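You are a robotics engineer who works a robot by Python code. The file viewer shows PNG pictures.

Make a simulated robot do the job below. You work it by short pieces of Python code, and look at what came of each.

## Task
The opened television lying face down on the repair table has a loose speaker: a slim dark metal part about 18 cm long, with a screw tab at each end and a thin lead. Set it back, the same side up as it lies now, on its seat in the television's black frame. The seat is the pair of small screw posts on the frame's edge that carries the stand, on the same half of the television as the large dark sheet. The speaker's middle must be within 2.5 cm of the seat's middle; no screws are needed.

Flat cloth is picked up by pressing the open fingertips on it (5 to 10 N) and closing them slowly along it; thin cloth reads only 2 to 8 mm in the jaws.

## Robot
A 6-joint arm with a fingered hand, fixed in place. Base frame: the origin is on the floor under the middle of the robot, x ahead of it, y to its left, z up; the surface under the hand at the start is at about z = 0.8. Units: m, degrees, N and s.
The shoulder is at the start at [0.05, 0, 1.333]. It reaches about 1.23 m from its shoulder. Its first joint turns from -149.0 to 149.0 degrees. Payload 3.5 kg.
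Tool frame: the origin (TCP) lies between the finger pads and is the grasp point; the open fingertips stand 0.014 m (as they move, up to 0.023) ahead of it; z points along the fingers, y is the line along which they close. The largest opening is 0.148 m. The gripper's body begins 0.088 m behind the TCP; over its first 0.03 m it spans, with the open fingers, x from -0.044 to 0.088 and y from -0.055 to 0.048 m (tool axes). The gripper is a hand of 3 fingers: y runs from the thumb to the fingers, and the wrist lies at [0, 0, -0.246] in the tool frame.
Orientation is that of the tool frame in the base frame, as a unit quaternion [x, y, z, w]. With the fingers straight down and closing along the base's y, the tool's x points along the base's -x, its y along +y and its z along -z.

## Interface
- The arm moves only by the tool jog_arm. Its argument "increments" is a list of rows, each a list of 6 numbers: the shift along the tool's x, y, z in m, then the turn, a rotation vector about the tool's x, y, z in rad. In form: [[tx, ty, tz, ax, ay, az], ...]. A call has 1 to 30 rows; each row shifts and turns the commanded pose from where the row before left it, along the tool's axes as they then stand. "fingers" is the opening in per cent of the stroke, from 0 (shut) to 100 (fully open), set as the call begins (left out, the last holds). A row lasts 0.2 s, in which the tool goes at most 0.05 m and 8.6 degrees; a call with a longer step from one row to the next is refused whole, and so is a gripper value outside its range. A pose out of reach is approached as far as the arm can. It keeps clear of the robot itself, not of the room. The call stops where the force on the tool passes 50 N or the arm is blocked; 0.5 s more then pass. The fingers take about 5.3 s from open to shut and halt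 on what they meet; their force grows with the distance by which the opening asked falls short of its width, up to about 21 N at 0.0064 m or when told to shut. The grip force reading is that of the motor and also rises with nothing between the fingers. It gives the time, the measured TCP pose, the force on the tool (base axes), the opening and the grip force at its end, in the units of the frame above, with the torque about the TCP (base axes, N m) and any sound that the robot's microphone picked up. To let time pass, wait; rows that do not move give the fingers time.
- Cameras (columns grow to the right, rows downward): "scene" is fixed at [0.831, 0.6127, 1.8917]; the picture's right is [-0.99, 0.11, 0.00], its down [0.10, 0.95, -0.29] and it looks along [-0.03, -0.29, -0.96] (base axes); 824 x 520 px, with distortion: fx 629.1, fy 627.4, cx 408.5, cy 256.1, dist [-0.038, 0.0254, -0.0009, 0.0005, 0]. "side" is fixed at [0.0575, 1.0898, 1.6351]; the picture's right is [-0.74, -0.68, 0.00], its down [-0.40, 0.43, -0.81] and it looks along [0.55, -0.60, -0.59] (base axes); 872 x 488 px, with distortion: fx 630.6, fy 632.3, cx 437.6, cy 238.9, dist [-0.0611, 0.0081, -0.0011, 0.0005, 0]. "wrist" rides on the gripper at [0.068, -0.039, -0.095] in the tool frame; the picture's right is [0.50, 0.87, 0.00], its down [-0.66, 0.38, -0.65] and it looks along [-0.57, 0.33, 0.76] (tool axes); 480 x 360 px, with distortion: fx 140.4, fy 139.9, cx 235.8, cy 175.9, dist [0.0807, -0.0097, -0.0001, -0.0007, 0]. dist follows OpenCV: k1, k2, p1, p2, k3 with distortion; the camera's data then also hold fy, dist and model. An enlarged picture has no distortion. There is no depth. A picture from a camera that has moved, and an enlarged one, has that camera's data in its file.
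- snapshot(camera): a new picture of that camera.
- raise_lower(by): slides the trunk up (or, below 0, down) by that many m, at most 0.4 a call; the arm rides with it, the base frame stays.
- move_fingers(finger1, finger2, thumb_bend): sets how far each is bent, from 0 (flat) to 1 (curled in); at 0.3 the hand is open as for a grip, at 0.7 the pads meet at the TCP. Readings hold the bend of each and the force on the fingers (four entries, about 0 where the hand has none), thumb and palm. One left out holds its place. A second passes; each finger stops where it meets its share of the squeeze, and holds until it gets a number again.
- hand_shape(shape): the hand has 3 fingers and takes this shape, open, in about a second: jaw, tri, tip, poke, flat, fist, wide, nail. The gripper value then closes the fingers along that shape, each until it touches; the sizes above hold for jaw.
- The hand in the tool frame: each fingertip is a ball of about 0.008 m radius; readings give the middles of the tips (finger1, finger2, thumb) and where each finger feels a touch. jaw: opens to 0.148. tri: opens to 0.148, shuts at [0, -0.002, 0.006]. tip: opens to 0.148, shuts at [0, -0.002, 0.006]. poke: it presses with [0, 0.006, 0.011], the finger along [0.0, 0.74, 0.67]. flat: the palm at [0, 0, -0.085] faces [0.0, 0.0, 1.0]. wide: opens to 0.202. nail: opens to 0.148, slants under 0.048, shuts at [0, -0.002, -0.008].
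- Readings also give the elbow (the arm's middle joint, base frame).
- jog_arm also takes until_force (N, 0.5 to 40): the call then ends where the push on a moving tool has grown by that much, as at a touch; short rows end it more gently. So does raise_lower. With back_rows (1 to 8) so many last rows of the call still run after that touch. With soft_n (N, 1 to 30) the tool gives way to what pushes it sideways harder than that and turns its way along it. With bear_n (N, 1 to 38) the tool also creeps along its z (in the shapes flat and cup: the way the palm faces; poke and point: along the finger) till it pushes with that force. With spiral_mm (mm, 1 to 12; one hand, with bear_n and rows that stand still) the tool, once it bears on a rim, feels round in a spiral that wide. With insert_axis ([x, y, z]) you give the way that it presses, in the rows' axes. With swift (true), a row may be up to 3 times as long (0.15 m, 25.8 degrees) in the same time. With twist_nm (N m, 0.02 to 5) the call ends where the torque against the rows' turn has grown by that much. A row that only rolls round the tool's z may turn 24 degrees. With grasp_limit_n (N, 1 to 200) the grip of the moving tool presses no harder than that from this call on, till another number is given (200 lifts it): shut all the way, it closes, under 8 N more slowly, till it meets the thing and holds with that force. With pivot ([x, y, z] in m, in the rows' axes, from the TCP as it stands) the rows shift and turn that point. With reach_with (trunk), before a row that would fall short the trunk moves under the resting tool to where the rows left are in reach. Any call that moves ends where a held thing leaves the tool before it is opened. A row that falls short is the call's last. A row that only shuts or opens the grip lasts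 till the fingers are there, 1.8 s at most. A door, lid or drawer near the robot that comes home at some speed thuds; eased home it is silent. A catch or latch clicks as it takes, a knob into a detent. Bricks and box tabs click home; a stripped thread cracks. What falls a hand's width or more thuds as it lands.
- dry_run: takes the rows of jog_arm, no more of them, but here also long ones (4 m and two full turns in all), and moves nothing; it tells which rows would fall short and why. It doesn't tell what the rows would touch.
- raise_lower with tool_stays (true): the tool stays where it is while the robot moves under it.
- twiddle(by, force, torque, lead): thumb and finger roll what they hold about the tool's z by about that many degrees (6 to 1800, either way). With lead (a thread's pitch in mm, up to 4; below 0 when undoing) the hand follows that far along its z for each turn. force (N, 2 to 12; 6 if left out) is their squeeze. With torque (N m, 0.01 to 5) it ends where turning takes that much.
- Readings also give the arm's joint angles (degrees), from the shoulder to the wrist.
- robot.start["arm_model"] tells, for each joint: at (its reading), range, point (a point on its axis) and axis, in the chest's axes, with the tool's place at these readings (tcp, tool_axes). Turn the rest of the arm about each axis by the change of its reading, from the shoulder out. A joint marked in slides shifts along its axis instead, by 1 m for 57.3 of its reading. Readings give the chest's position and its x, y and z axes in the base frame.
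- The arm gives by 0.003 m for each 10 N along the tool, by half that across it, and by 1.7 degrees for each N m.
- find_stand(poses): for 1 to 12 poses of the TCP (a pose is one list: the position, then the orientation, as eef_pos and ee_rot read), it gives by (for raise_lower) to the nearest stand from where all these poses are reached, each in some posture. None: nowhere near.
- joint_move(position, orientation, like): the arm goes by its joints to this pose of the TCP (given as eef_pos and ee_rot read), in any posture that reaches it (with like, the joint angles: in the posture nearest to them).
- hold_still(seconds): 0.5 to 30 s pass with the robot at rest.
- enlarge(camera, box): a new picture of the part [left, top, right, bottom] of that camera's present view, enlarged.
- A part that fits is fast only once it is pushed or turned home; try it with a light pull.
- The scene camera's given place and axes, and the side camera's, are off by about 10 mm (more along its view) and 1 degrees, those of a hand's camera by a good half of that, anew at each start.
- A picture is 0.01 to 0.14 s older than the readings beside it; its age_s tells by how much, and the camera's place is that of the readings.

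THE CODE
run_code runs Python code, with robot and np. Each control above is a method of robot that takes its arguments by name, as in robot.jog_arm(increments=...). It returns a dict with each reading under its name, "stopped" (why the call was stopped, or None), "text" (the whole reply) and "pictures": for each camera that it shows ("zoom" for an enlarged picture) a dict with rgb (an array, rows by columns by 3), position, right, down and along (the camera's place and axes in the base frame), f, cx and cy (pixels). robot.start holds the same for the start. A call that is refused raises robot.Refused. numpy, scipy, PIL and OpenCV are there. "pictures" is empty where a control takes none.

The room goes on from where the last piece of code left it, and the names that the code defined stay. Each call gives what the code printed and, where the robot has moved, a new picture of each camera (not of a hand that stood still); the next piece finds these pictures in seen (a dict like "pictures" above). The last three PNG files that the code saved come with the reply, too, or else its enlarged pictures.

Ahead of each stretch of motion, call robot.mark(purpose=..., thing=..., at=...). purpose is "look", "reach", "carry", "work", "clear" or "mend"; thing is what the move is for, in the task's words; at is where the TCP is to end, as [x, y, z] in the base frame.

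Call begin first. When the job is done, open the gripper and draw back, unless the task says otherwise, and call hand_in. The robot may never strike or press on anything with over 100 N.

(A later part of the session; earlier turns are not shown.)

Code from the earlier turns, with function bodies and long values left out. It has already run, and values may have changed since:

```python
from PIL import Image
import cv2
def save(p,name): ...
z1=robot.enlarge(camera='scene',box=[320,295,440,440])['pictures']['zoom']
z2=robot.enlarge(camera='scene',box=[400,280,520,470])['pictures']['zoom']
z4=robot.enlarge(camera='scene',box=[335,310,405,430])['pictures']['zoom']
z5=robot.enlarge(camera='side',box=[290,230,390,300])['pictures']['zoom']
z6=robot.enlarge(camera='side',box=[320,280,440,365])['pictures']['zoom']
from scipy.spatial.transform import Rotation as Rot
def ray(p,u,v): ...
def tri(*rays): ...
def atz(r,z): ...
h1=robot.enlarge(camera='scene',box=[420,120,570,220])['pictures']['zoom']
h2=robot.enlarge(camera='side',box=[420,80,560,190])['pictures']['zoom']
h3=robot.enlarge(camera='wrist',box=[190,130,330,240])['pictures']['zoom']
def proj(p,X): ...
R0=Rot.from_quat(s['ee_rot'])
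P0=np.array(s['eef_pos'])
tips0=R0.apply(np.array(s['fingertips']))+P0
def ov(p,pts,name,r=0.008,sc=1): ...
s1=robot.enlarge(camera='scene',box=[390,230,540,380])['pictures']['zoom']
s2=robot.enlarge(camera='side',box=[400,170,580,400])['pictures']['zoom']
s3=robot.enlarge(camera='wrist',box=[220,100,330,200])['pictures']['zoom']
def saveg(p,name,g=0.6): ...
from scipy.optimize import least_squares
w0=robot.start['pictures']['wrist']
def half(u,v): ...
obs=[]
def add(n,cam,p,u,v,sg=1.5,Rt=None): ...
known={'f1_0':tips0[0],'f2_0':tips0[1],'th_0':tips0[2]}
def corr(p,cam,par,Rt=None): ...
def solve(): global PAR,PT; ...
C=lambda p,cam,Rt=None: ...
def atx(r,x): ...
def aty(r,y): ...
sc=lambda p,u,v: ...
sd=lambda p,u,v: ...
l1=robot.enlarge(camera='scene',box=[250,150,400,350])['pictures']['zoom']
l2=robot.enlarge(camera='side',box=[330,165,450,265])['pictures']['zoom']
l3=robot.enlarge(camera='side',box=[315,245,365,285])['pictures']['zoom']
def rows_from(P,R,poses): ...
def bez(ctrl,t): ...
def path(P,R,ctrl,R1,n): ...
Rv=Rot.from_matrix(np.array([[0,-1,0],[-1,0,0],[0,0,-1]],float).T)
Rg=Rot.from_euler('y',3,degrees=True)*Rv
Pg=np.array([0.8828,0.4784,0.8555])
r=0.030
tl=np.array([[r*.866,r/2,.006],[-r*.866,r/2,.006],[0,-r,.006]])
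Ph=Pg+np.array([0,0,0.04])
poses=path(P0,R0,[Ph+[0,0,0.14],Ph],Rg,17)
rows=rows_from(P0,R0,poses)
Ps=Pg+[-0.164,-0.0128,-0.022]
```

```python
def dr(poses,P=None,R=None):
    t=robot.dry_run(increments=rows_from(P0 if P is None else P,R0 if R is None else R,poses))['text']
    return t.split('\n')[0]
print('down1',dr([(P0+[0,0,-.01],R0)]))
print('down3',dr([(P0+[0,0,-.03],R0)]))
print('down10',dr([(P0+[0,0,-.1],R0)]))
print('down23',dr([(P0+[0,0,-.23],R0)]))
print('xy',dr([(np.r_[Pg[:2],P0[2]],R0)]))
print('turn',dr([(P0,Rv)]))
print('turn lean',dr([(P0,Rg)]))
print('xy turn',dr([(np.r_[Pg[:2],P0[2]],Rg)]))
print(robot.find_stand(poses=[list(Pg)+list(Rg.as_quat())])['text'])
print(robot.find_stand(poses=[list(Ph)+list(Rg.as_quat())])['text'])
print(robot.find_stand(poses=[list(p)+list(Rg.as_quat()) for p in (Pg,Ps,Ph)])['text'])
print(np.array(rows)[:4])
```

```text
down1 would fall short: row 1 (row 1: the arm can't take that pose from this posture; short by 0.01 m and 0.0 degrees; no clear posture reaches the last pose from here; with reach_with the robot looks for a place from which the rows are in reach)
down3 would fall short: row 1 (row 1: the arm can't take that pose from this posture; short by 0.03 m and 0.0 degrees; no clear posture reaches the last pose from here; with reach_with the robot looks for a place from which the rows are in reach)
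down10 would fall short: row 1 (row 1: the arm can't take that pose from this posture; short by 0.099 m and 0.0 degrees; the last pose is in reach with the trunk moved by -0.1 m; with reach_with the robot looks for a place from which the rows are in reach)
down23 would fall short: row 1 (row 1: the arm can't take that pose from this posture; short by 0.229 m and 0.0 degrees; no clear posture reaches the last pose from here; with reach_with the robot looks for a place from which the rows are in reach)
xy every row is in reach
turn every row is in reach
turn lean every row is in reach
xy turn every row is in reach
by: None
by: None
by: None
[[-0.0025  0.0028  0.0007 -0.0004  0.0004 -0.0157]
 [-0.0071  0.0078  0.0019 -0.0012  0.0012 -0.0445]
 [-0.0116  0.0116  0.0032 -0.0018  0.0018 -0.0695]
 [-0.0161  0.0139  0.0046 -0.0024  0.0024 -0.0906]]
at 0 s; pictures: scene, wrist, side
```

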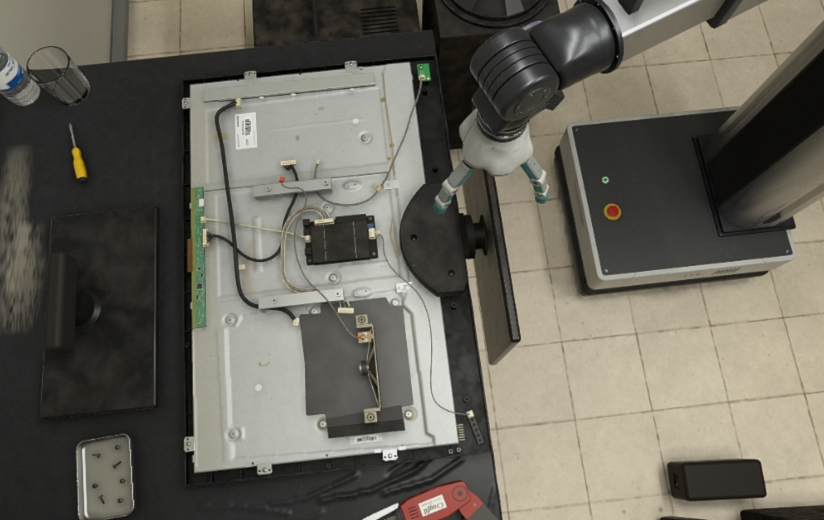

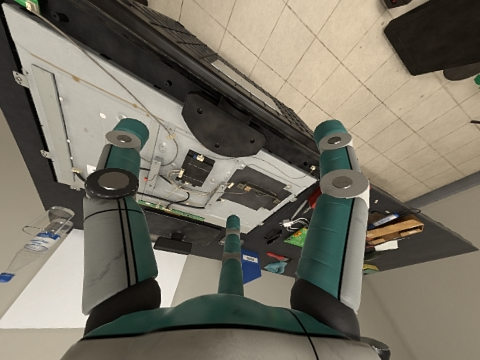

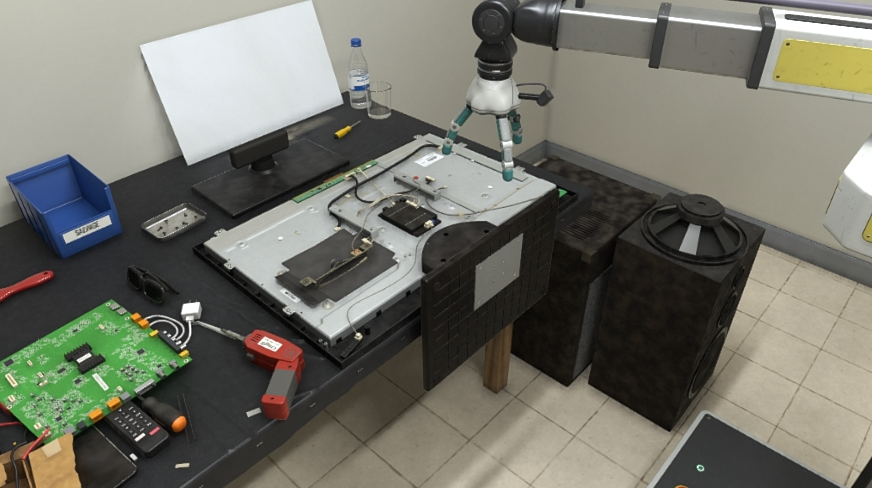

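```python
def show(r):
    print(r['stopped']);
    for k in('time_s','eef_pos','ee_rot','force','wrist_torque','grip_width','finger_force','bend','finger forces','fingertips','joint angles','chest position'): print(' ',k,r.get(k))
def pose(r): return np.array(r['eef_pos']),Rot.from_quat(r['ee_rot'])
tgt=np.r_[Pg[:2],P0[2]+0.0003]
poses=path(P0,R0,[tgt],Rg,17)
d=dr(poses);print(d)
assert d.startswith('every')
robot.mark(purpose='reach',thing='loose speaker',at=[float(a) for a in Pg])
r1=robot.jog_arm(increments=rows_from(P0,R0,poses),fingers=40);show(r1)
assert r1['stopped'] is None
r2=robot.raise_lower(by=float(Ph[2]-r1['eef_pos'][2]));show(r2)
```

```text
every row is in reach
None
  time_s 3.8
  eef_pos [0.8827, 0.4788, 1.0872]
  ee_rot [0.709, -0.705, -0.02, 0.019]
  force [-0.8, 0.0, -0.2]
  wrist_torque [-0.03, 0.0, -0.02]
  grip_width 0.0584
  finger_force 0.1
  bend [0.54, 0.54, 0.54]
  finger forces [0.0, 0.1, 0.0, 0.0, 0.0, 0.0]
  fingertips [[0.0321, 0.019, 0.0058], [-0.0322, 0.0191, 0.0056], [0.0003, -0.0365, 0.0059]]
  joint angles [-29.5, 0.0, 15.1, 15.4, 1.4, -92.7, -150.7]
  chest position [0.0002, -0.0001, 1.3333]
None
  time_s 6.5
  eef_pos [0.8824, 0.4794, 0.8955]
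  ee_rot [0.709, -0.705, -0.02, 0.019]
  force [-0.5, -0.8, 0.1]
  wrist_torque [-0.01, 0.0, 0.01]
  grip_width 0.0585
  finger_force 0.0
  bend [0.54, 0.54, 0.54]
  finger forces [0.1, 0.0, 0.0, 0.0, 0.0, 0.0]
  fingertips [[0.0321, 0.019, 0.0058], [-0.0322, 0.0191, 0.0056], [0.0003, -0.0365, 0.0059]]
  joint angles [-29.5, 0.0, 15.1, 15.4, 1.5, -92.7, -150.7]
  chest position [-0.0003, 0.0007, 1.1408]
at 6 s; pictures: scene, wrist, side
```

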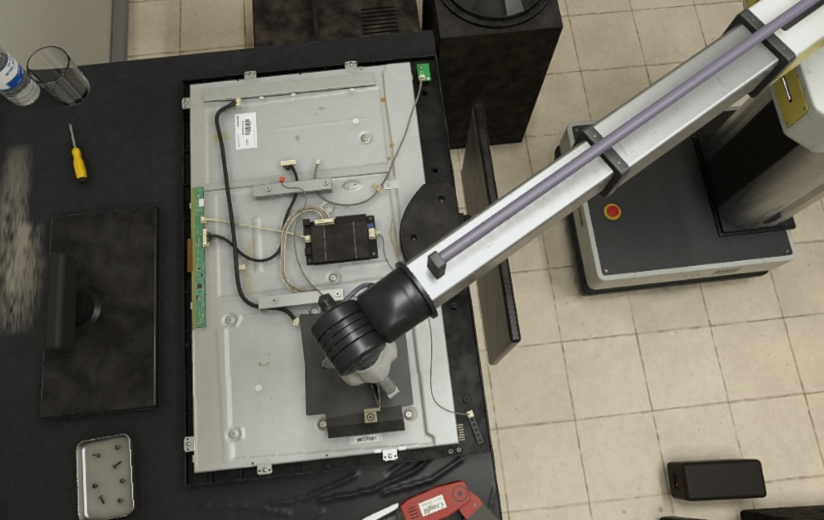

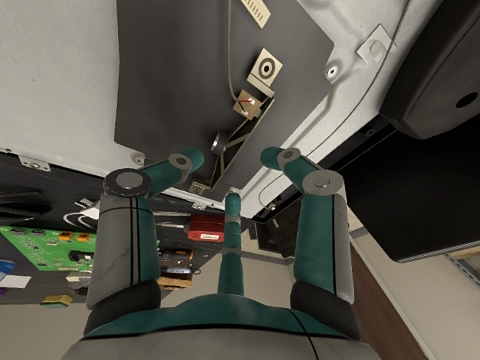

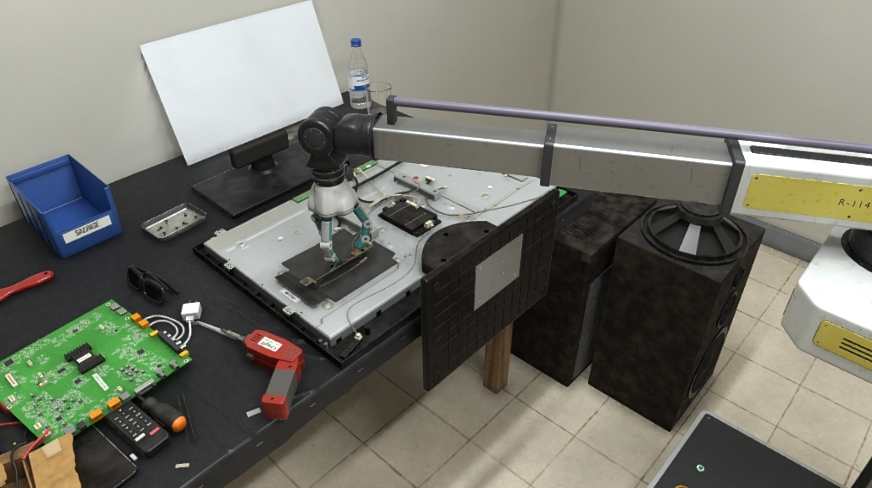

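```python
P2,R2=pose(r2);tips2=R2.apply(np.array(r2['fingertips']))+P2;print(tips2)
a1=robot.enlarge(camera='wrist',box=[170,30,350,215])['pictures']['zoom']
a2=robot.enlarge(camera='side',box=[290,195,400,300])['pictures']['zoom']
a3=robot.enlarge(camera='scene',box=[310,340,420,430])['pictures']['zoom']
def ov2(p,name,tips,pts,sc=1,g=0.7):
    im=(255*(p['rgb']/255.)**g).astype(np.uint8)
    if sc!=1: im=cv2.resize(im,None,fx=sc,fy=sc,interpolation=cv2.INTER_CUBIC)
    im=np.ascontiguousarray(im)
    f=lambda uv: tuple(int(round(((a+0.5)*sc-0.5)*16)) for a in uv)
    for X in tips:
        rr=0.008*p['f']/((X-p['position'])@p['along'])*sc
        cv2.circle(im,f(proj(p,X)[0]),int(abs(rr)*16),(255,0,0),1,cv2.LINE_AA,4)
    for X in pts:
        if (X-p['position'])@p['along']>0.02:
            cv2.circle(im,f(proj(p,X)[0]),32,(0,255,0),1,cv2.LINE_AA,4)
    Image.fromarray(im).save(name)
ov2(C(a1,'wrist',R2),'z1.png',tips2,PT.values(),2);ov2(C(a2,'side'),'z2.png',tips2,PT.values());ov2(C(a3,'scene'),'z3.png',tips2,PT.values())
```

```text
[[0.8633 0.4472 0.8907]
 [0.8628 0.5115 0.891 ]
 [0.9185 0.4793 0.8876]]
at 6 s; pictures: z1.png, z2.png, z3.png
```

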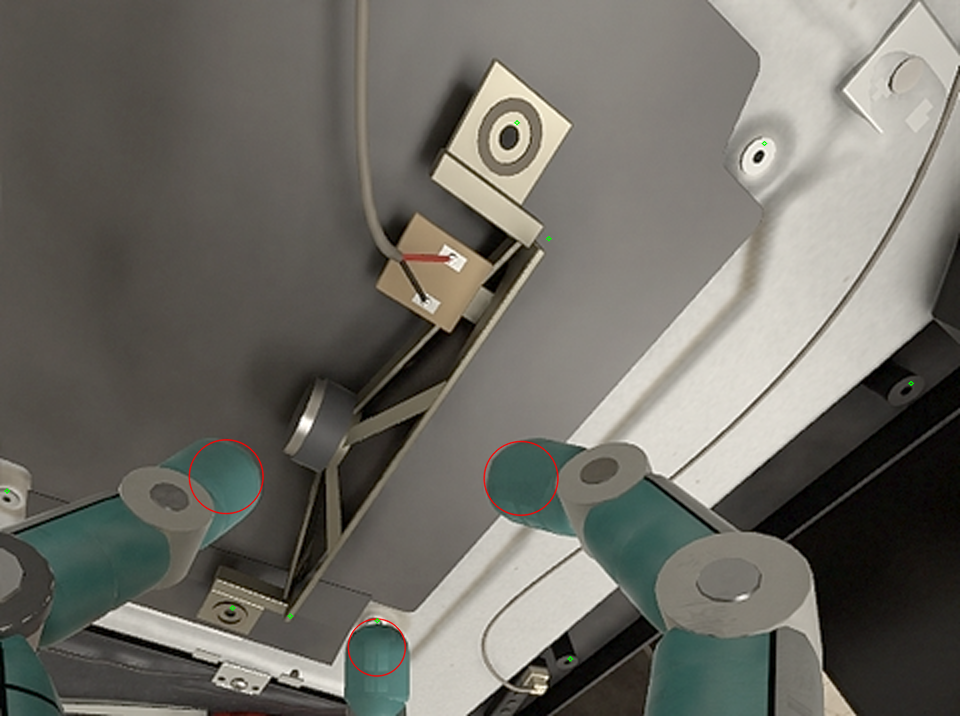

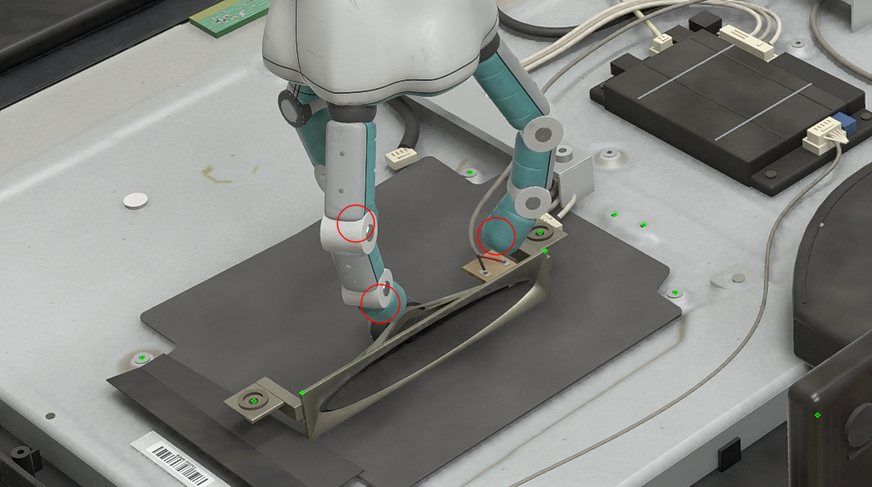

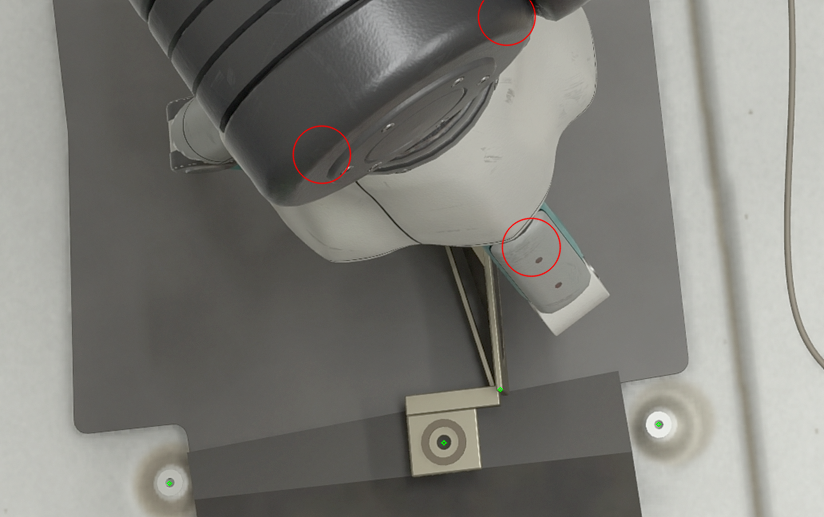

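```python
known.update({'f1_2':tips2[0],'f2_2':tips2[1],'th_2':tips2[2]})
for n,u,v,sg in[('tabF',509.5,137,1),('tabN',229,612,1),('b2',758,156,1),('b3',5,497,1.5),('postF',906,390,1),('postN',568,661,1),('plF',541,250,1.5),('plN',288,618,2),
              ('f1_2',521,478,3),('f2_2',377,650,3),('th_2',224,477,3)]:
    add(n,'wrist',a1,*half(u,v),sg,R2)
add('f1_2','side',a2,501,235,2.5);add('f2_2','side',a2,383,303,2.5)
solve()
wr=lambda p,u,v,R: ray(C(p,'wrist',R),*half(u,v))
print('plate bottom near',atx(sd(z5,283,414),PT['plN'][0]),aty(sd(z5,283,414),PT['plN'][1]))
print('plate bottom far',atx(sd(z5,640,200),PT['plF'][0]),aty(sd(z5,640,200),PT['plF'][1]))
print('magnet back top', tri(sc(z4,368,248),sd(z5,392,202)))
print('post base',atx(sd(z6,367,305),PT['postN'][0]),aty(sd(z6,367,305),PT['postN'][1]))
print('chassis corner',tri(sc(z2,408,442),sd(z6,150,335)))
print('rim corner',tri(sc(z2,497,467),sd(z6,213,473)))
print('foot top corner',tri(ray(C(s1,'scene'),586,378),ray(C(s2,'side'),300,230)))
mid=(PT['tabF']+PT['tabN'])/2; pl=(PT['plF']+PT['plN'])/2
print(mid,pl)
ang=np.linspace(0,2*np.pi,24,endpoint=False)
ring=[np.array([mid[0]+0.0104,mid[1]+0.0105*np.cos(a),pl[2]-0.0127+0.0105*np.sin(a)]) for a in ang]
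ov2(C(a1,'wrist',R2),'z1.png',tips2,list(PT.values())+ring,2);ov2(C(a2,'side'),'z2.png',tips2,PT.values());ov2(C(l3,'side'),'z3.png',[],list(PT.values())+ring)
```

```text
[[ 0.001  -0.0054  0.0063  0.0061 -0.0051  0.0016]
 [ 0.0018 -0.0086 -0.0013 -0.     -0.0057  0.0033]
 [ 0.0075 -0.0015 -0.0035 -0.0019 -0.0022 -0.0062]] 8.021021165778347
b1 [0.8326 0.5618 0.8319] [0.0008 0.0007 0.001 ]
b2 [0.8352 0.3723 0.8318] [0.0007 0.0005 0.0009]
b3 [0.9744 0.5629 0.8317] [0.0008 0.0009 0.001 ]
b4 [0.9756 0.3722 0.8316] [0.0011 0.001  0.001 ]
gp1 [0.7565 0.6271 0.8239] [0.0009 0.0008 0.0012]
ho1 [0.8989 0.3496 0.8323] [0.001  0.0008 0.0012]
ho2 [0.8826 0.3465 0.8325] [0.0009 0.0008 0.0011]
n1 [0.7907 0.2668 0.8596] [0.001  0.0008 0.0014]
n2 [0.7342 0.3375 0.8594] [0.0008 0.0007 0.0013]
plF [0.8762 0.4122 0.8566] [0.0008 0.0007 0.0012]
plN [0.8762 0.5483 0.8573] [0.001  0.0009 0.0013]
postF [0.7332 0.3863 0.8265] [0.0007 0.0006 0.0009]
postN [0.7329 0.5478 0.8263] [0.0007 0.0007 0.0009]
tabF [0.8937 0.3998 0.8515] [0.0006 0.0006 0.001 ]
tabN [0.8937 0.5611 0.8512] [0.0007 0.0007 0.0009]
plate bottom near [0.8762 0.5475 0.8318] [0.8749 0.5483 0.8331]
plate bottom far [0.8762 0.4118 0.831 ] [0.8758 0.4122 0.8314]
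magnet back top (array([0.9041, 0.4808, 0.8551]), [np.float64(0.0007024092242220619), np.float64(0.0007024092242220811)])
post base [0.7329 0.5478 0.8078] [0.7329 0.5478 0.8078]
chassis corner (array([0.7556, 0.6166, 0.8294]), [np.float64(0.00029924991758592876), np.float64(0.00029924991758602937)])
rim corner (array([0.7032, 0.6366, 0.8205]), [np.float64(3.1665483856834113e-06), np.float64(3.1665483858437856e-06)])
foot top corner (array([0.6549, 0.472 , 0.9348]), [np.float64(0.0017030268915302048), np.float64(0.0017030268915300744)])
[0.8937 0.4804 0.8514] [0.8762 0.4803 0.857 ]
at 6 s; pictures: z1.png, z2.png, z3.png
```

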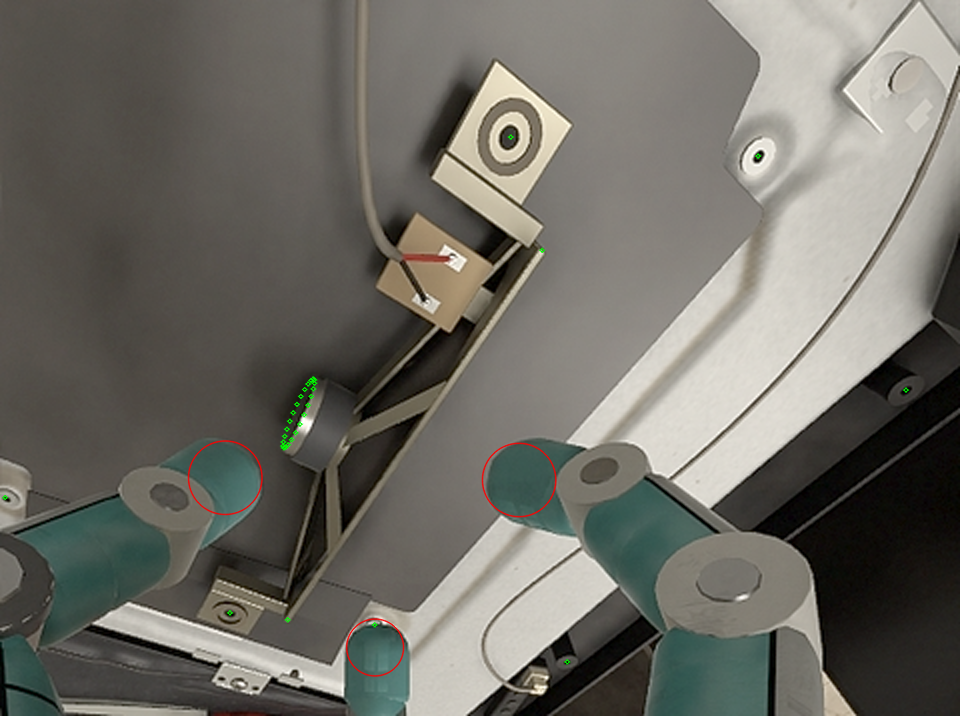

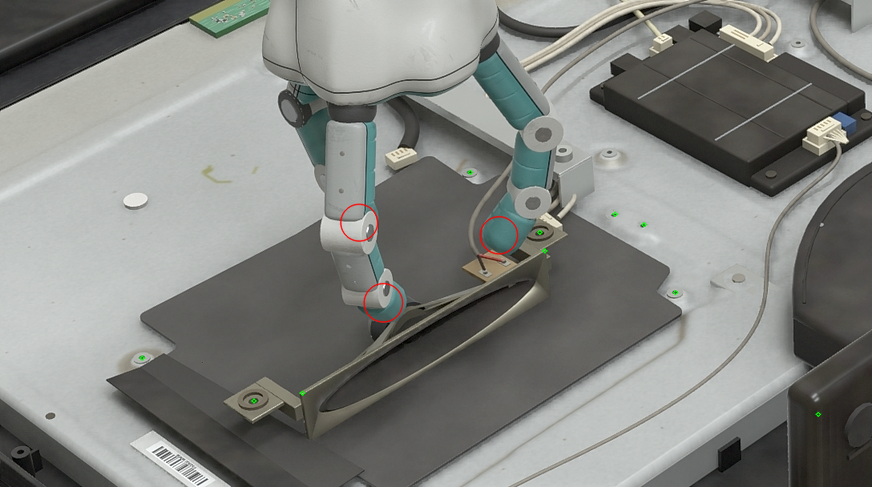

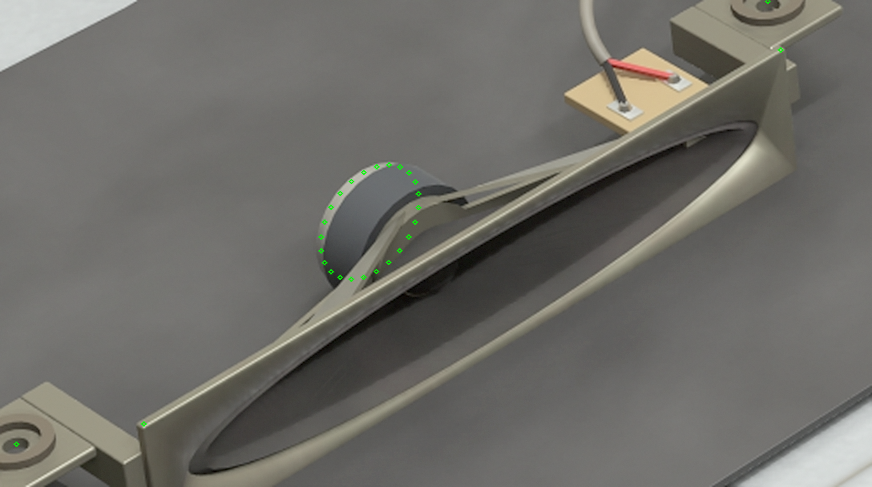

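```python
PT0={k:v.copy() for k,v in PT.items()}
robot.mark(purpose='reach',thing='loose speaker',at=[0.8824,0.4794,0.858])
r3=robot.raise_lower(by=-0.0375);show(r3)
assert r3['stopped'] is None and np.linalg.norm(r3['force'])<4
r4=robot.jog_arm(increments=[[0]*6],fingers=0,grasp_limit_n=12);print(r4['text'])
P4,R4=pose(r4);tips4=R4.apply(np.array(r4['fingertips']))+P4;print(tips4)
b1=robot.enlarge(camera='wrist',box=[170,20,350,215])['pictures']['zoom']
b2=robot.enlarge(camera='side',box=[290,215,400,300])['pictures']['zoom']
ov2(C(b1,'wrist',R4),'z1.png',tips4,list(PT.values()),2);ov2(C(b2,'side'),'z2.png',tips4,PT.values())
```

```text
None
  time_s 7.5
  eef_pos [0.8825, 0.4779, 0.8574]
  ee_rot [0.709, -0.705, -0.02, 0.019]
  force [-0.3, 0.4, -0.3]
  wrist_torque [-0.02, 0.03, 0.02]
  grip_width 0.0585
  finger_force 0.0
  bend [0.54, 0.54, 0.54]
  finger forces [0.0, 0.0, 0.0, 0.1, 0.0, 0.0]
  fingertips [[0.0321, 0.019, 0.0058], [-0.0322, 0.0191, 0.0056], [0.0003, -0.0365, 0.0059]]
  joint angles [-29.5, 0.0, 15.1, 15.4, 1.5, -92.7, -150.7]
  chest position [-0.0007, -0.0, 1.1037]
time_s: 9.4
eef_pos: [0.8826, 0.478, 0.8573]
ee_rot: [0.709, -0.705, -0.02, 0.019]
force: [-0.3, 0.6, 0.0]
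mean force: [0.14, 0.02, 0.12]
wrist_torque: [0.01, -0.01, 0.01]
grip_width: 0.0342
finger_force: 11.9
shape: jaw
bend: [0.67, 0.67, 0.59]
finger forces: [7.0, 5.5, 0.0, 0.0, 12.5, 0.0]
fingertips: [[0.0119, 0.0112, 0.0034], [-0.013, 0.0102, 0.0027], [0.0, -0.029, 0.006]]
touch: [[0.0118, 0.0044, 0.0044], [-0.0129, 0.005, 0.0026], [0.0001, -0.0242, 0.0065]]
joint angles: [-29.5, 0.0, 15.1, 15.4, 1.5, -92.7, -150.7]
elbow: [0.8096, 0.4268, 1.1046]
joints allow a turn about the tool's z of: [320.0, -20.0]
trunk travel left (down, up): [-0.619, 0.351]
chest position: [-0.0006, 0.0001, 1.1037]
chest axes: [[1.0, 0.0, -0.0001], [0.0, 1.0, -0.0002], [0.0001, 0.0002, 1.0]]
[[0.8713 0.466  0.8545]
 [0.8722 0.4909 0.8552]
 [0.9112 0.4782 0.8497]]
at 9 s; pictures: scene, wrist, side, z1.png, z2.png
```

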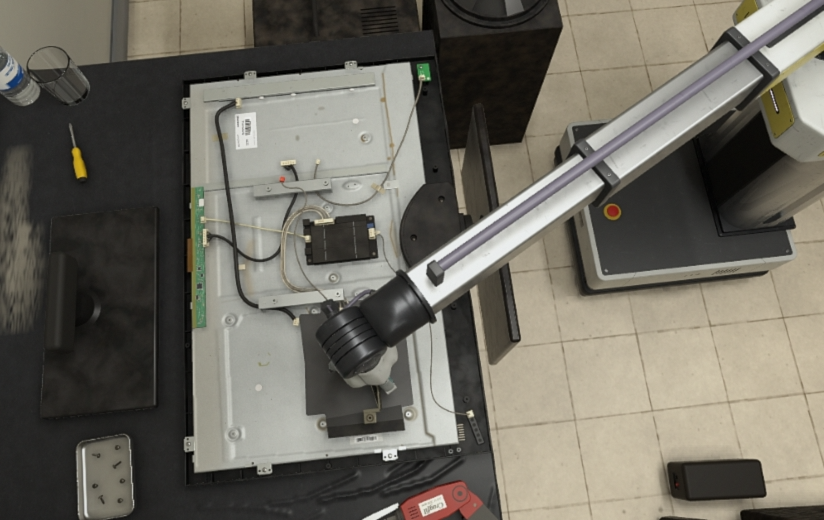

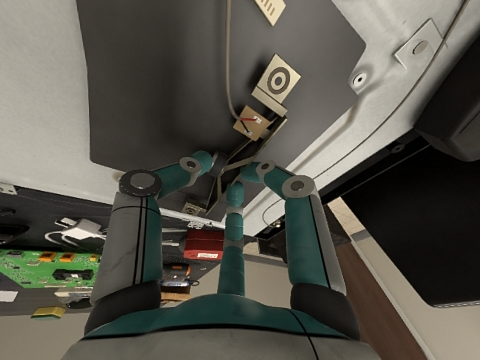

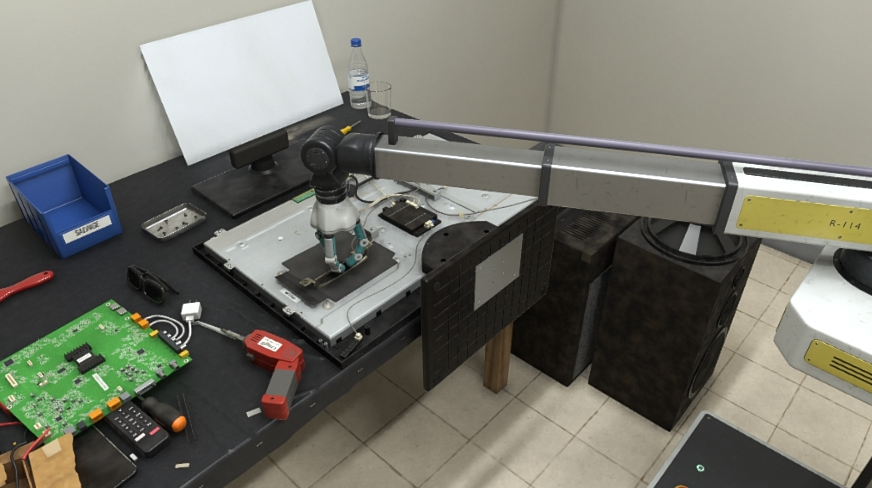

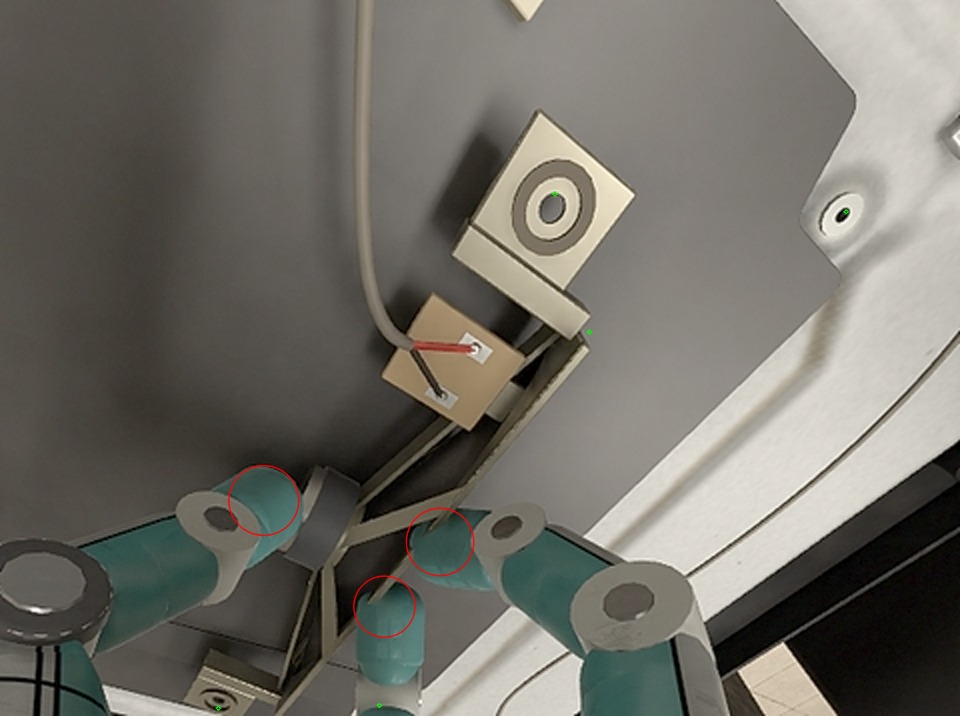

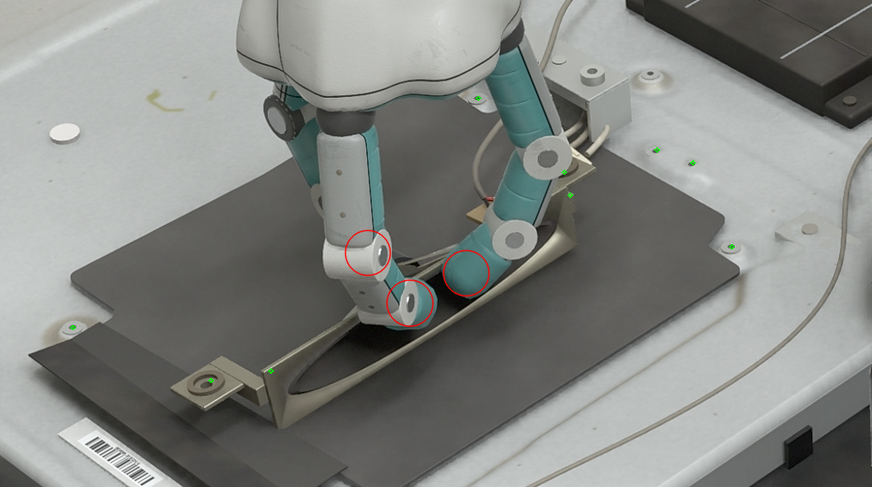

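```python
robot.mark(purpose='carry',thing='loose speaker',at=[0.719,0.465,0.838])
r5=robot.raise_lower(by=0.04);print(r5['text'])
P5,R5=pose(r5);tips5=R5.apply(np.array(r5['fingertips']))+P5;print(tips5)
c1=robot.enlarge(camera='wrist',box=[170,30,350,225])['pictures']['zoom']
c2=robot.enlarge(camera='side',box=[290,205,400,290])['pictures']['zoom']
c3=robot.enlarge(camera='scene',box=[310,340,420,430])['pictures']['zoom']
ov2(C(c1,'wrist',R5),'z1.png',tips5,[],2);ov2(C(c2,'side'),'z2.png',tips5,[]);ov2(C(c3,'scene'),'z3.png',[],[])
```

```text
time_s: 10.5
eef_pos: [0.883, 0.4788, 0.8985]
ee_rot: [0.709, -0.705, -0.02, 0.019]
force: [-0.7, 0.9, -1.1]
wrist_torque: [-0.02, 0.0, 0.03]
grip_width: 0.0334
finger_force: 12.0
shape: jaw
bend: [0.67, 0.67, 0.58]
finger forces: [8.6, 6.6, 0.0, 0.0, 15.2, 0.1]
fingertips: [[0.0118, 0.0087, 0.0036], [-0.0127, 0.0087, 0.0023], [0.0003, -0.0311, 0.0059]]
touch: [[0.0119, 0.0042, 0.0057], [-0.0135, 0.003, 0.005], [0.0002, -0.0253, 0.0059]]
joint angles: [-29.5, 0.0, 15.1, 15.4, 1.5, -92.7, -150.7]
elbow: [0.8099, 0.4296, 1.1452]
trunk travel left (down, up): [-0.659, 0.311]
chest position: [-0.0004, -0.0005, 1.1436]
chest axes: [[1.0, 0.0, -0.0002], [0.0, 1.0, -0.0002], [0.0002, 0.0002, 1.0]]
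[[0.8742 0.467  0.8954]
 [0.8741 0.4915 0.8967]
 [0.9137 0.4787 0.8909]]
at 10 s; pictures: scene, wrist, side, z1.png, z2.png, z3.png
```

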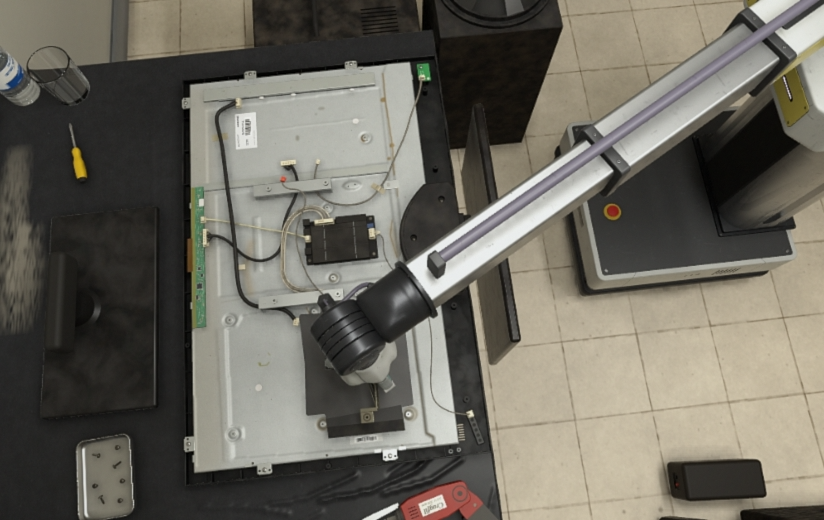

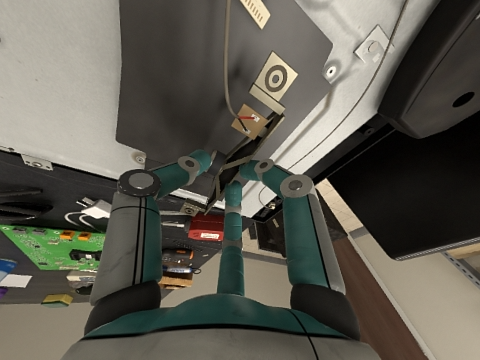

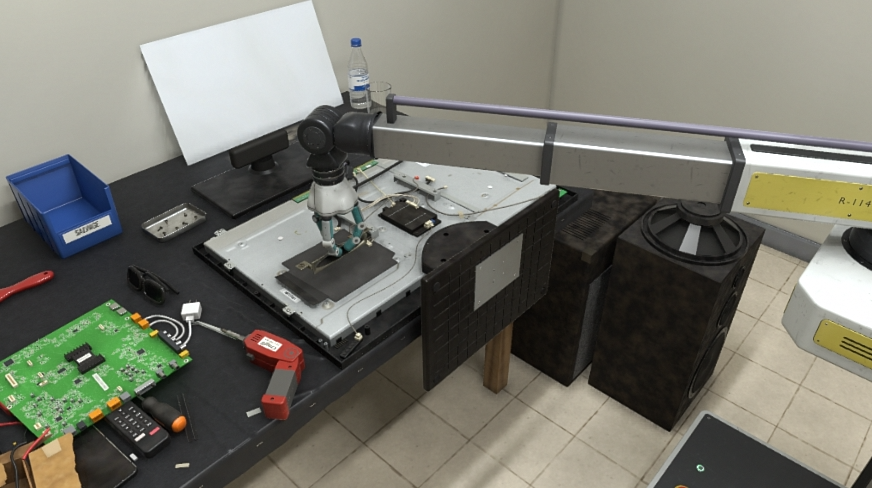

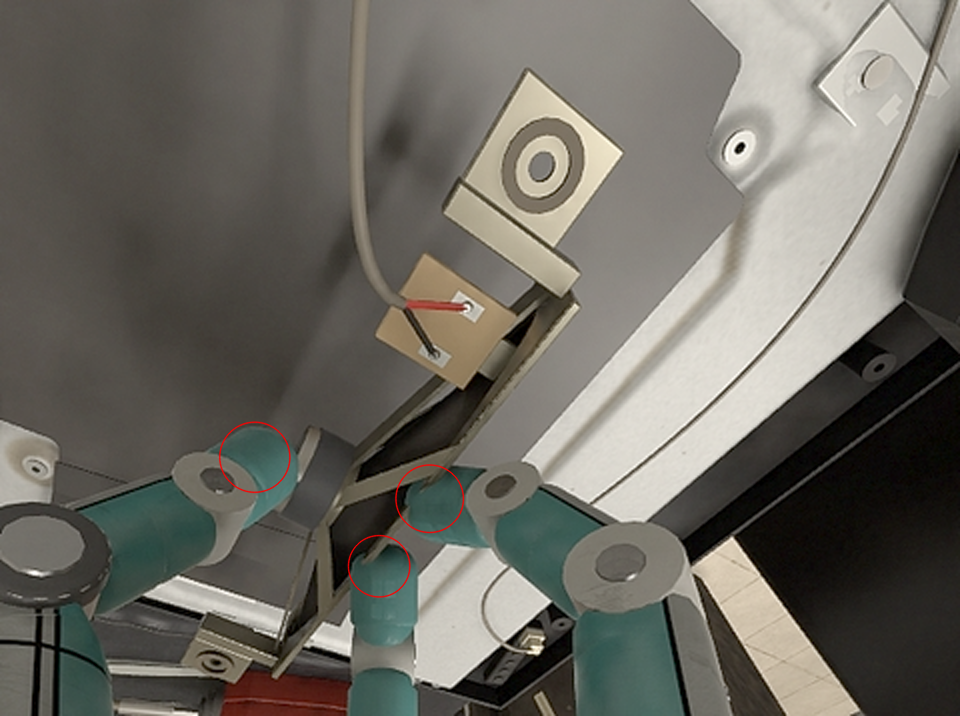

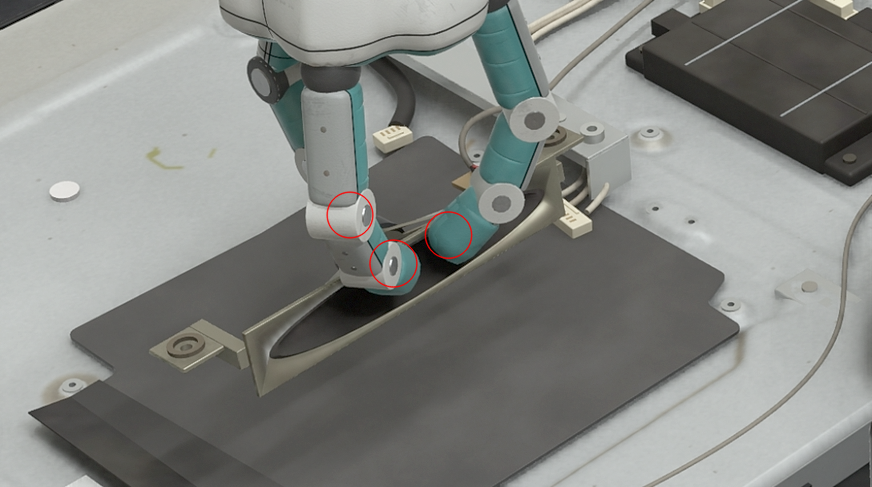

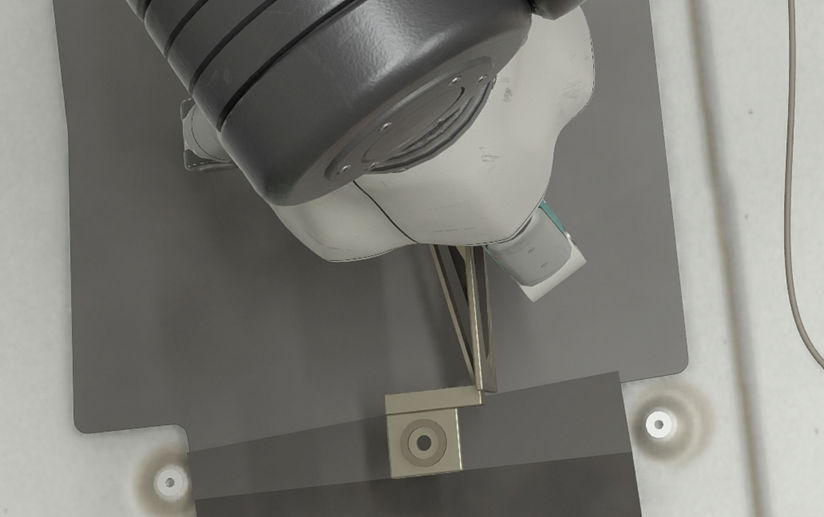

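```python
M={k:PT0[k].copy() for k in('tabF','tabN','plF','plN')}
M['pbN']=np.array([0.8752,0.5481,0.8326]);M['pbF']=np.array([0.8755,0.4122,0.8315])
mid0=(M['tabF']+M['tabN'])/2
def fit(ob,x0=None):
    def res(x):
        R=Rot.from_rotvec(x[3:])
        return np.concatenate([(proj(p,R.apply(M[n]-mid0)+x[:3])[0]-uv)/sg for n,p,uv,sg in ob])
    so=least_squares(res,np.r_[mid0 if x0 is None else x0,0,0,0],x_scale=0.01)
    R=Rot.from_rotvec(so.x[3:])
    print('mid',so.x[:3],'rot deg',np.degrees(so.x[3:]),'res',np.round(so.fun,1))
    for n in M: print(' ',n,R.apply(M[n]-mid0)+so.x[:3])
    return so.x[:3],R
W=C(c1,'wrist',R5);S=C(c2,'side');T=C(c3,'scene')
m5,Q5=fit([('tabF',W,half(542,165),1),('tabN',W,half(214,661),1),('plF',W,half(577,307),1.5),('plN',W,half(275,676),1.5),
 ('tabN',S,(186,346),1.5),('plN',S,(243,334),2),('pbN',S,(260,397),2),('pbF',S,(563,220),3),
 ('tabN',T,(423.5,442.5),1.5),('plN',T,(480,390),3),('pbN',T,(496,391),3)])
print('static check',proj(W,PT['postF']),half(878,367),proj(W,PT['postN']),half(561,624),proj(W,PT['b2']),half(739,148))
```

```text
mid [0.8954 0.4827 0.8913] rot deg [-0.9408  4.0308 -0.8389] res [ 1.5 -1.  -1.3  0.5  0.4 -1.8 -0.9  0.1 -0.5  1.2  0.6  0.2 -0.2 -1.1  0.4 -0.7  0.9  2.5  0.6  0.5 -0.   0.6]
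  tabF [0.8942 0.402  0.8928]
  tabN [0.8965 0.5633 0.8898]
  plF [0.8774 0.4148 0.899 ]
  plN [0.8793 0.5509 0.8973]
  pbN [0.8766 0.5503 0.8727]
  pbF [0.8749 0.4144 0.8739]
static check [[440.4737 181.2654]] (438.75, 183.25) [[280.3515 311.1433]] (280.25, 311.75) [[369.8859  69.2328]] (369.25, 73.75)
at 10 s; pictures: none, as the robot has not moved
```

```python
dR=Rot.from_rotvec(np.radians([0.9,-2.0,0.95]))
R6t=dR*R5
seat=(PT0['postF']+PT0['postN'])/2
off=dR.apply(m5-P5)
P6t=np.array([seat[0]-0.004-off[0],seat[1]-off[1],P5[2]-0.0003]);print(P6t)
poses=path(P5,R5,[P6t],R6t,10)
d=dr(poses,P5,R5);print(d);assert d.startswith('every')
robot.mark(purpose='carry',thing='loose speaker',at=[float(P6t[0]),float(P6t[1]),0.838])
r6=robot.jog_arm(increments=rows_from(P5,R5,poses));print(r6['text'])
P6,R6=pose(r6);tips6=R6.apply(np.array(r6['fingertips']))+P6;print(tips6)
d1=robot.enlarge(camera='wrist',box=[170,30,350,225])['pictures']['zoom']
d2=robot.enlarge(camera='side',box=[345,255,455,345])['pictures']['zoom']
d3=robot.enlarge(camera='scene',box=[420,310,540,410])['pictures']['zoom']
ov2(C(d1,'wrist',R6),'z1.png',tips6,[PT0['postF'],PT0['postN']],2,0.55);ov2(C(d2,'side'),'z2.png',tips6,[],1,0.55);ov2(C(d3,'scene'),'z3.png',[],[PT0['postN']],1,0.55)
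```

```text
[0.7165 0.4629 0.8982]
every row is in reach
time_s: 13.0
eef_pos: [0.7166, 0.4642, 0.8976]
ee_rot: [0.714, -0.7, -0.01, 0.002]
force: [-0.3, 0.3, -1.1]
wrist_torque: [-0.02, 0.02, -0.02]
grip_width: 0.0335
finger_force: 11.8
shape: jaw
bend: [0.67, 0.67, 0.58]
finger forces: [8.4, 7.1, 0.0, 0.0, 15.6, 0.0]
fingertips: [[0.0118, 0.0087, 0.0036], [-0.0137, 0.0098, 0.0032], [0.0003, -0.0311, 0.0059]]
touch: [[0.0124, 0.0044, 0.0059], [-0.0128, 0.0031, 0.0043], [0.0003, -0.0261, 0.0056]]
joint angles: [-34.5, 0.0, 10.5, 10.8, 1.1, -90.3, -146.6]
elbow: [0.6368, 0.4023, 1.1434]
joints allow a turn about the tool's z of: [310.0, -20.0]
trunk travel left (down, up): [-0.659, 0.311]
chest position: [-0.0005, -0.0006, 1.1439]
chest axes: [[1.0, 0.0, -0.0001], [0.0, 1.0, -0.0002], [0.0001, 0.0002, 1.0]]
[[0.7081 0.4523 0.894 ]
 [0.7065 0.4777 0.8947]
 [0.7476 0.4646 0.8912]]
at 13 s; pictures: scene, wrist, side, z1.png, z2.png, z3.png
```

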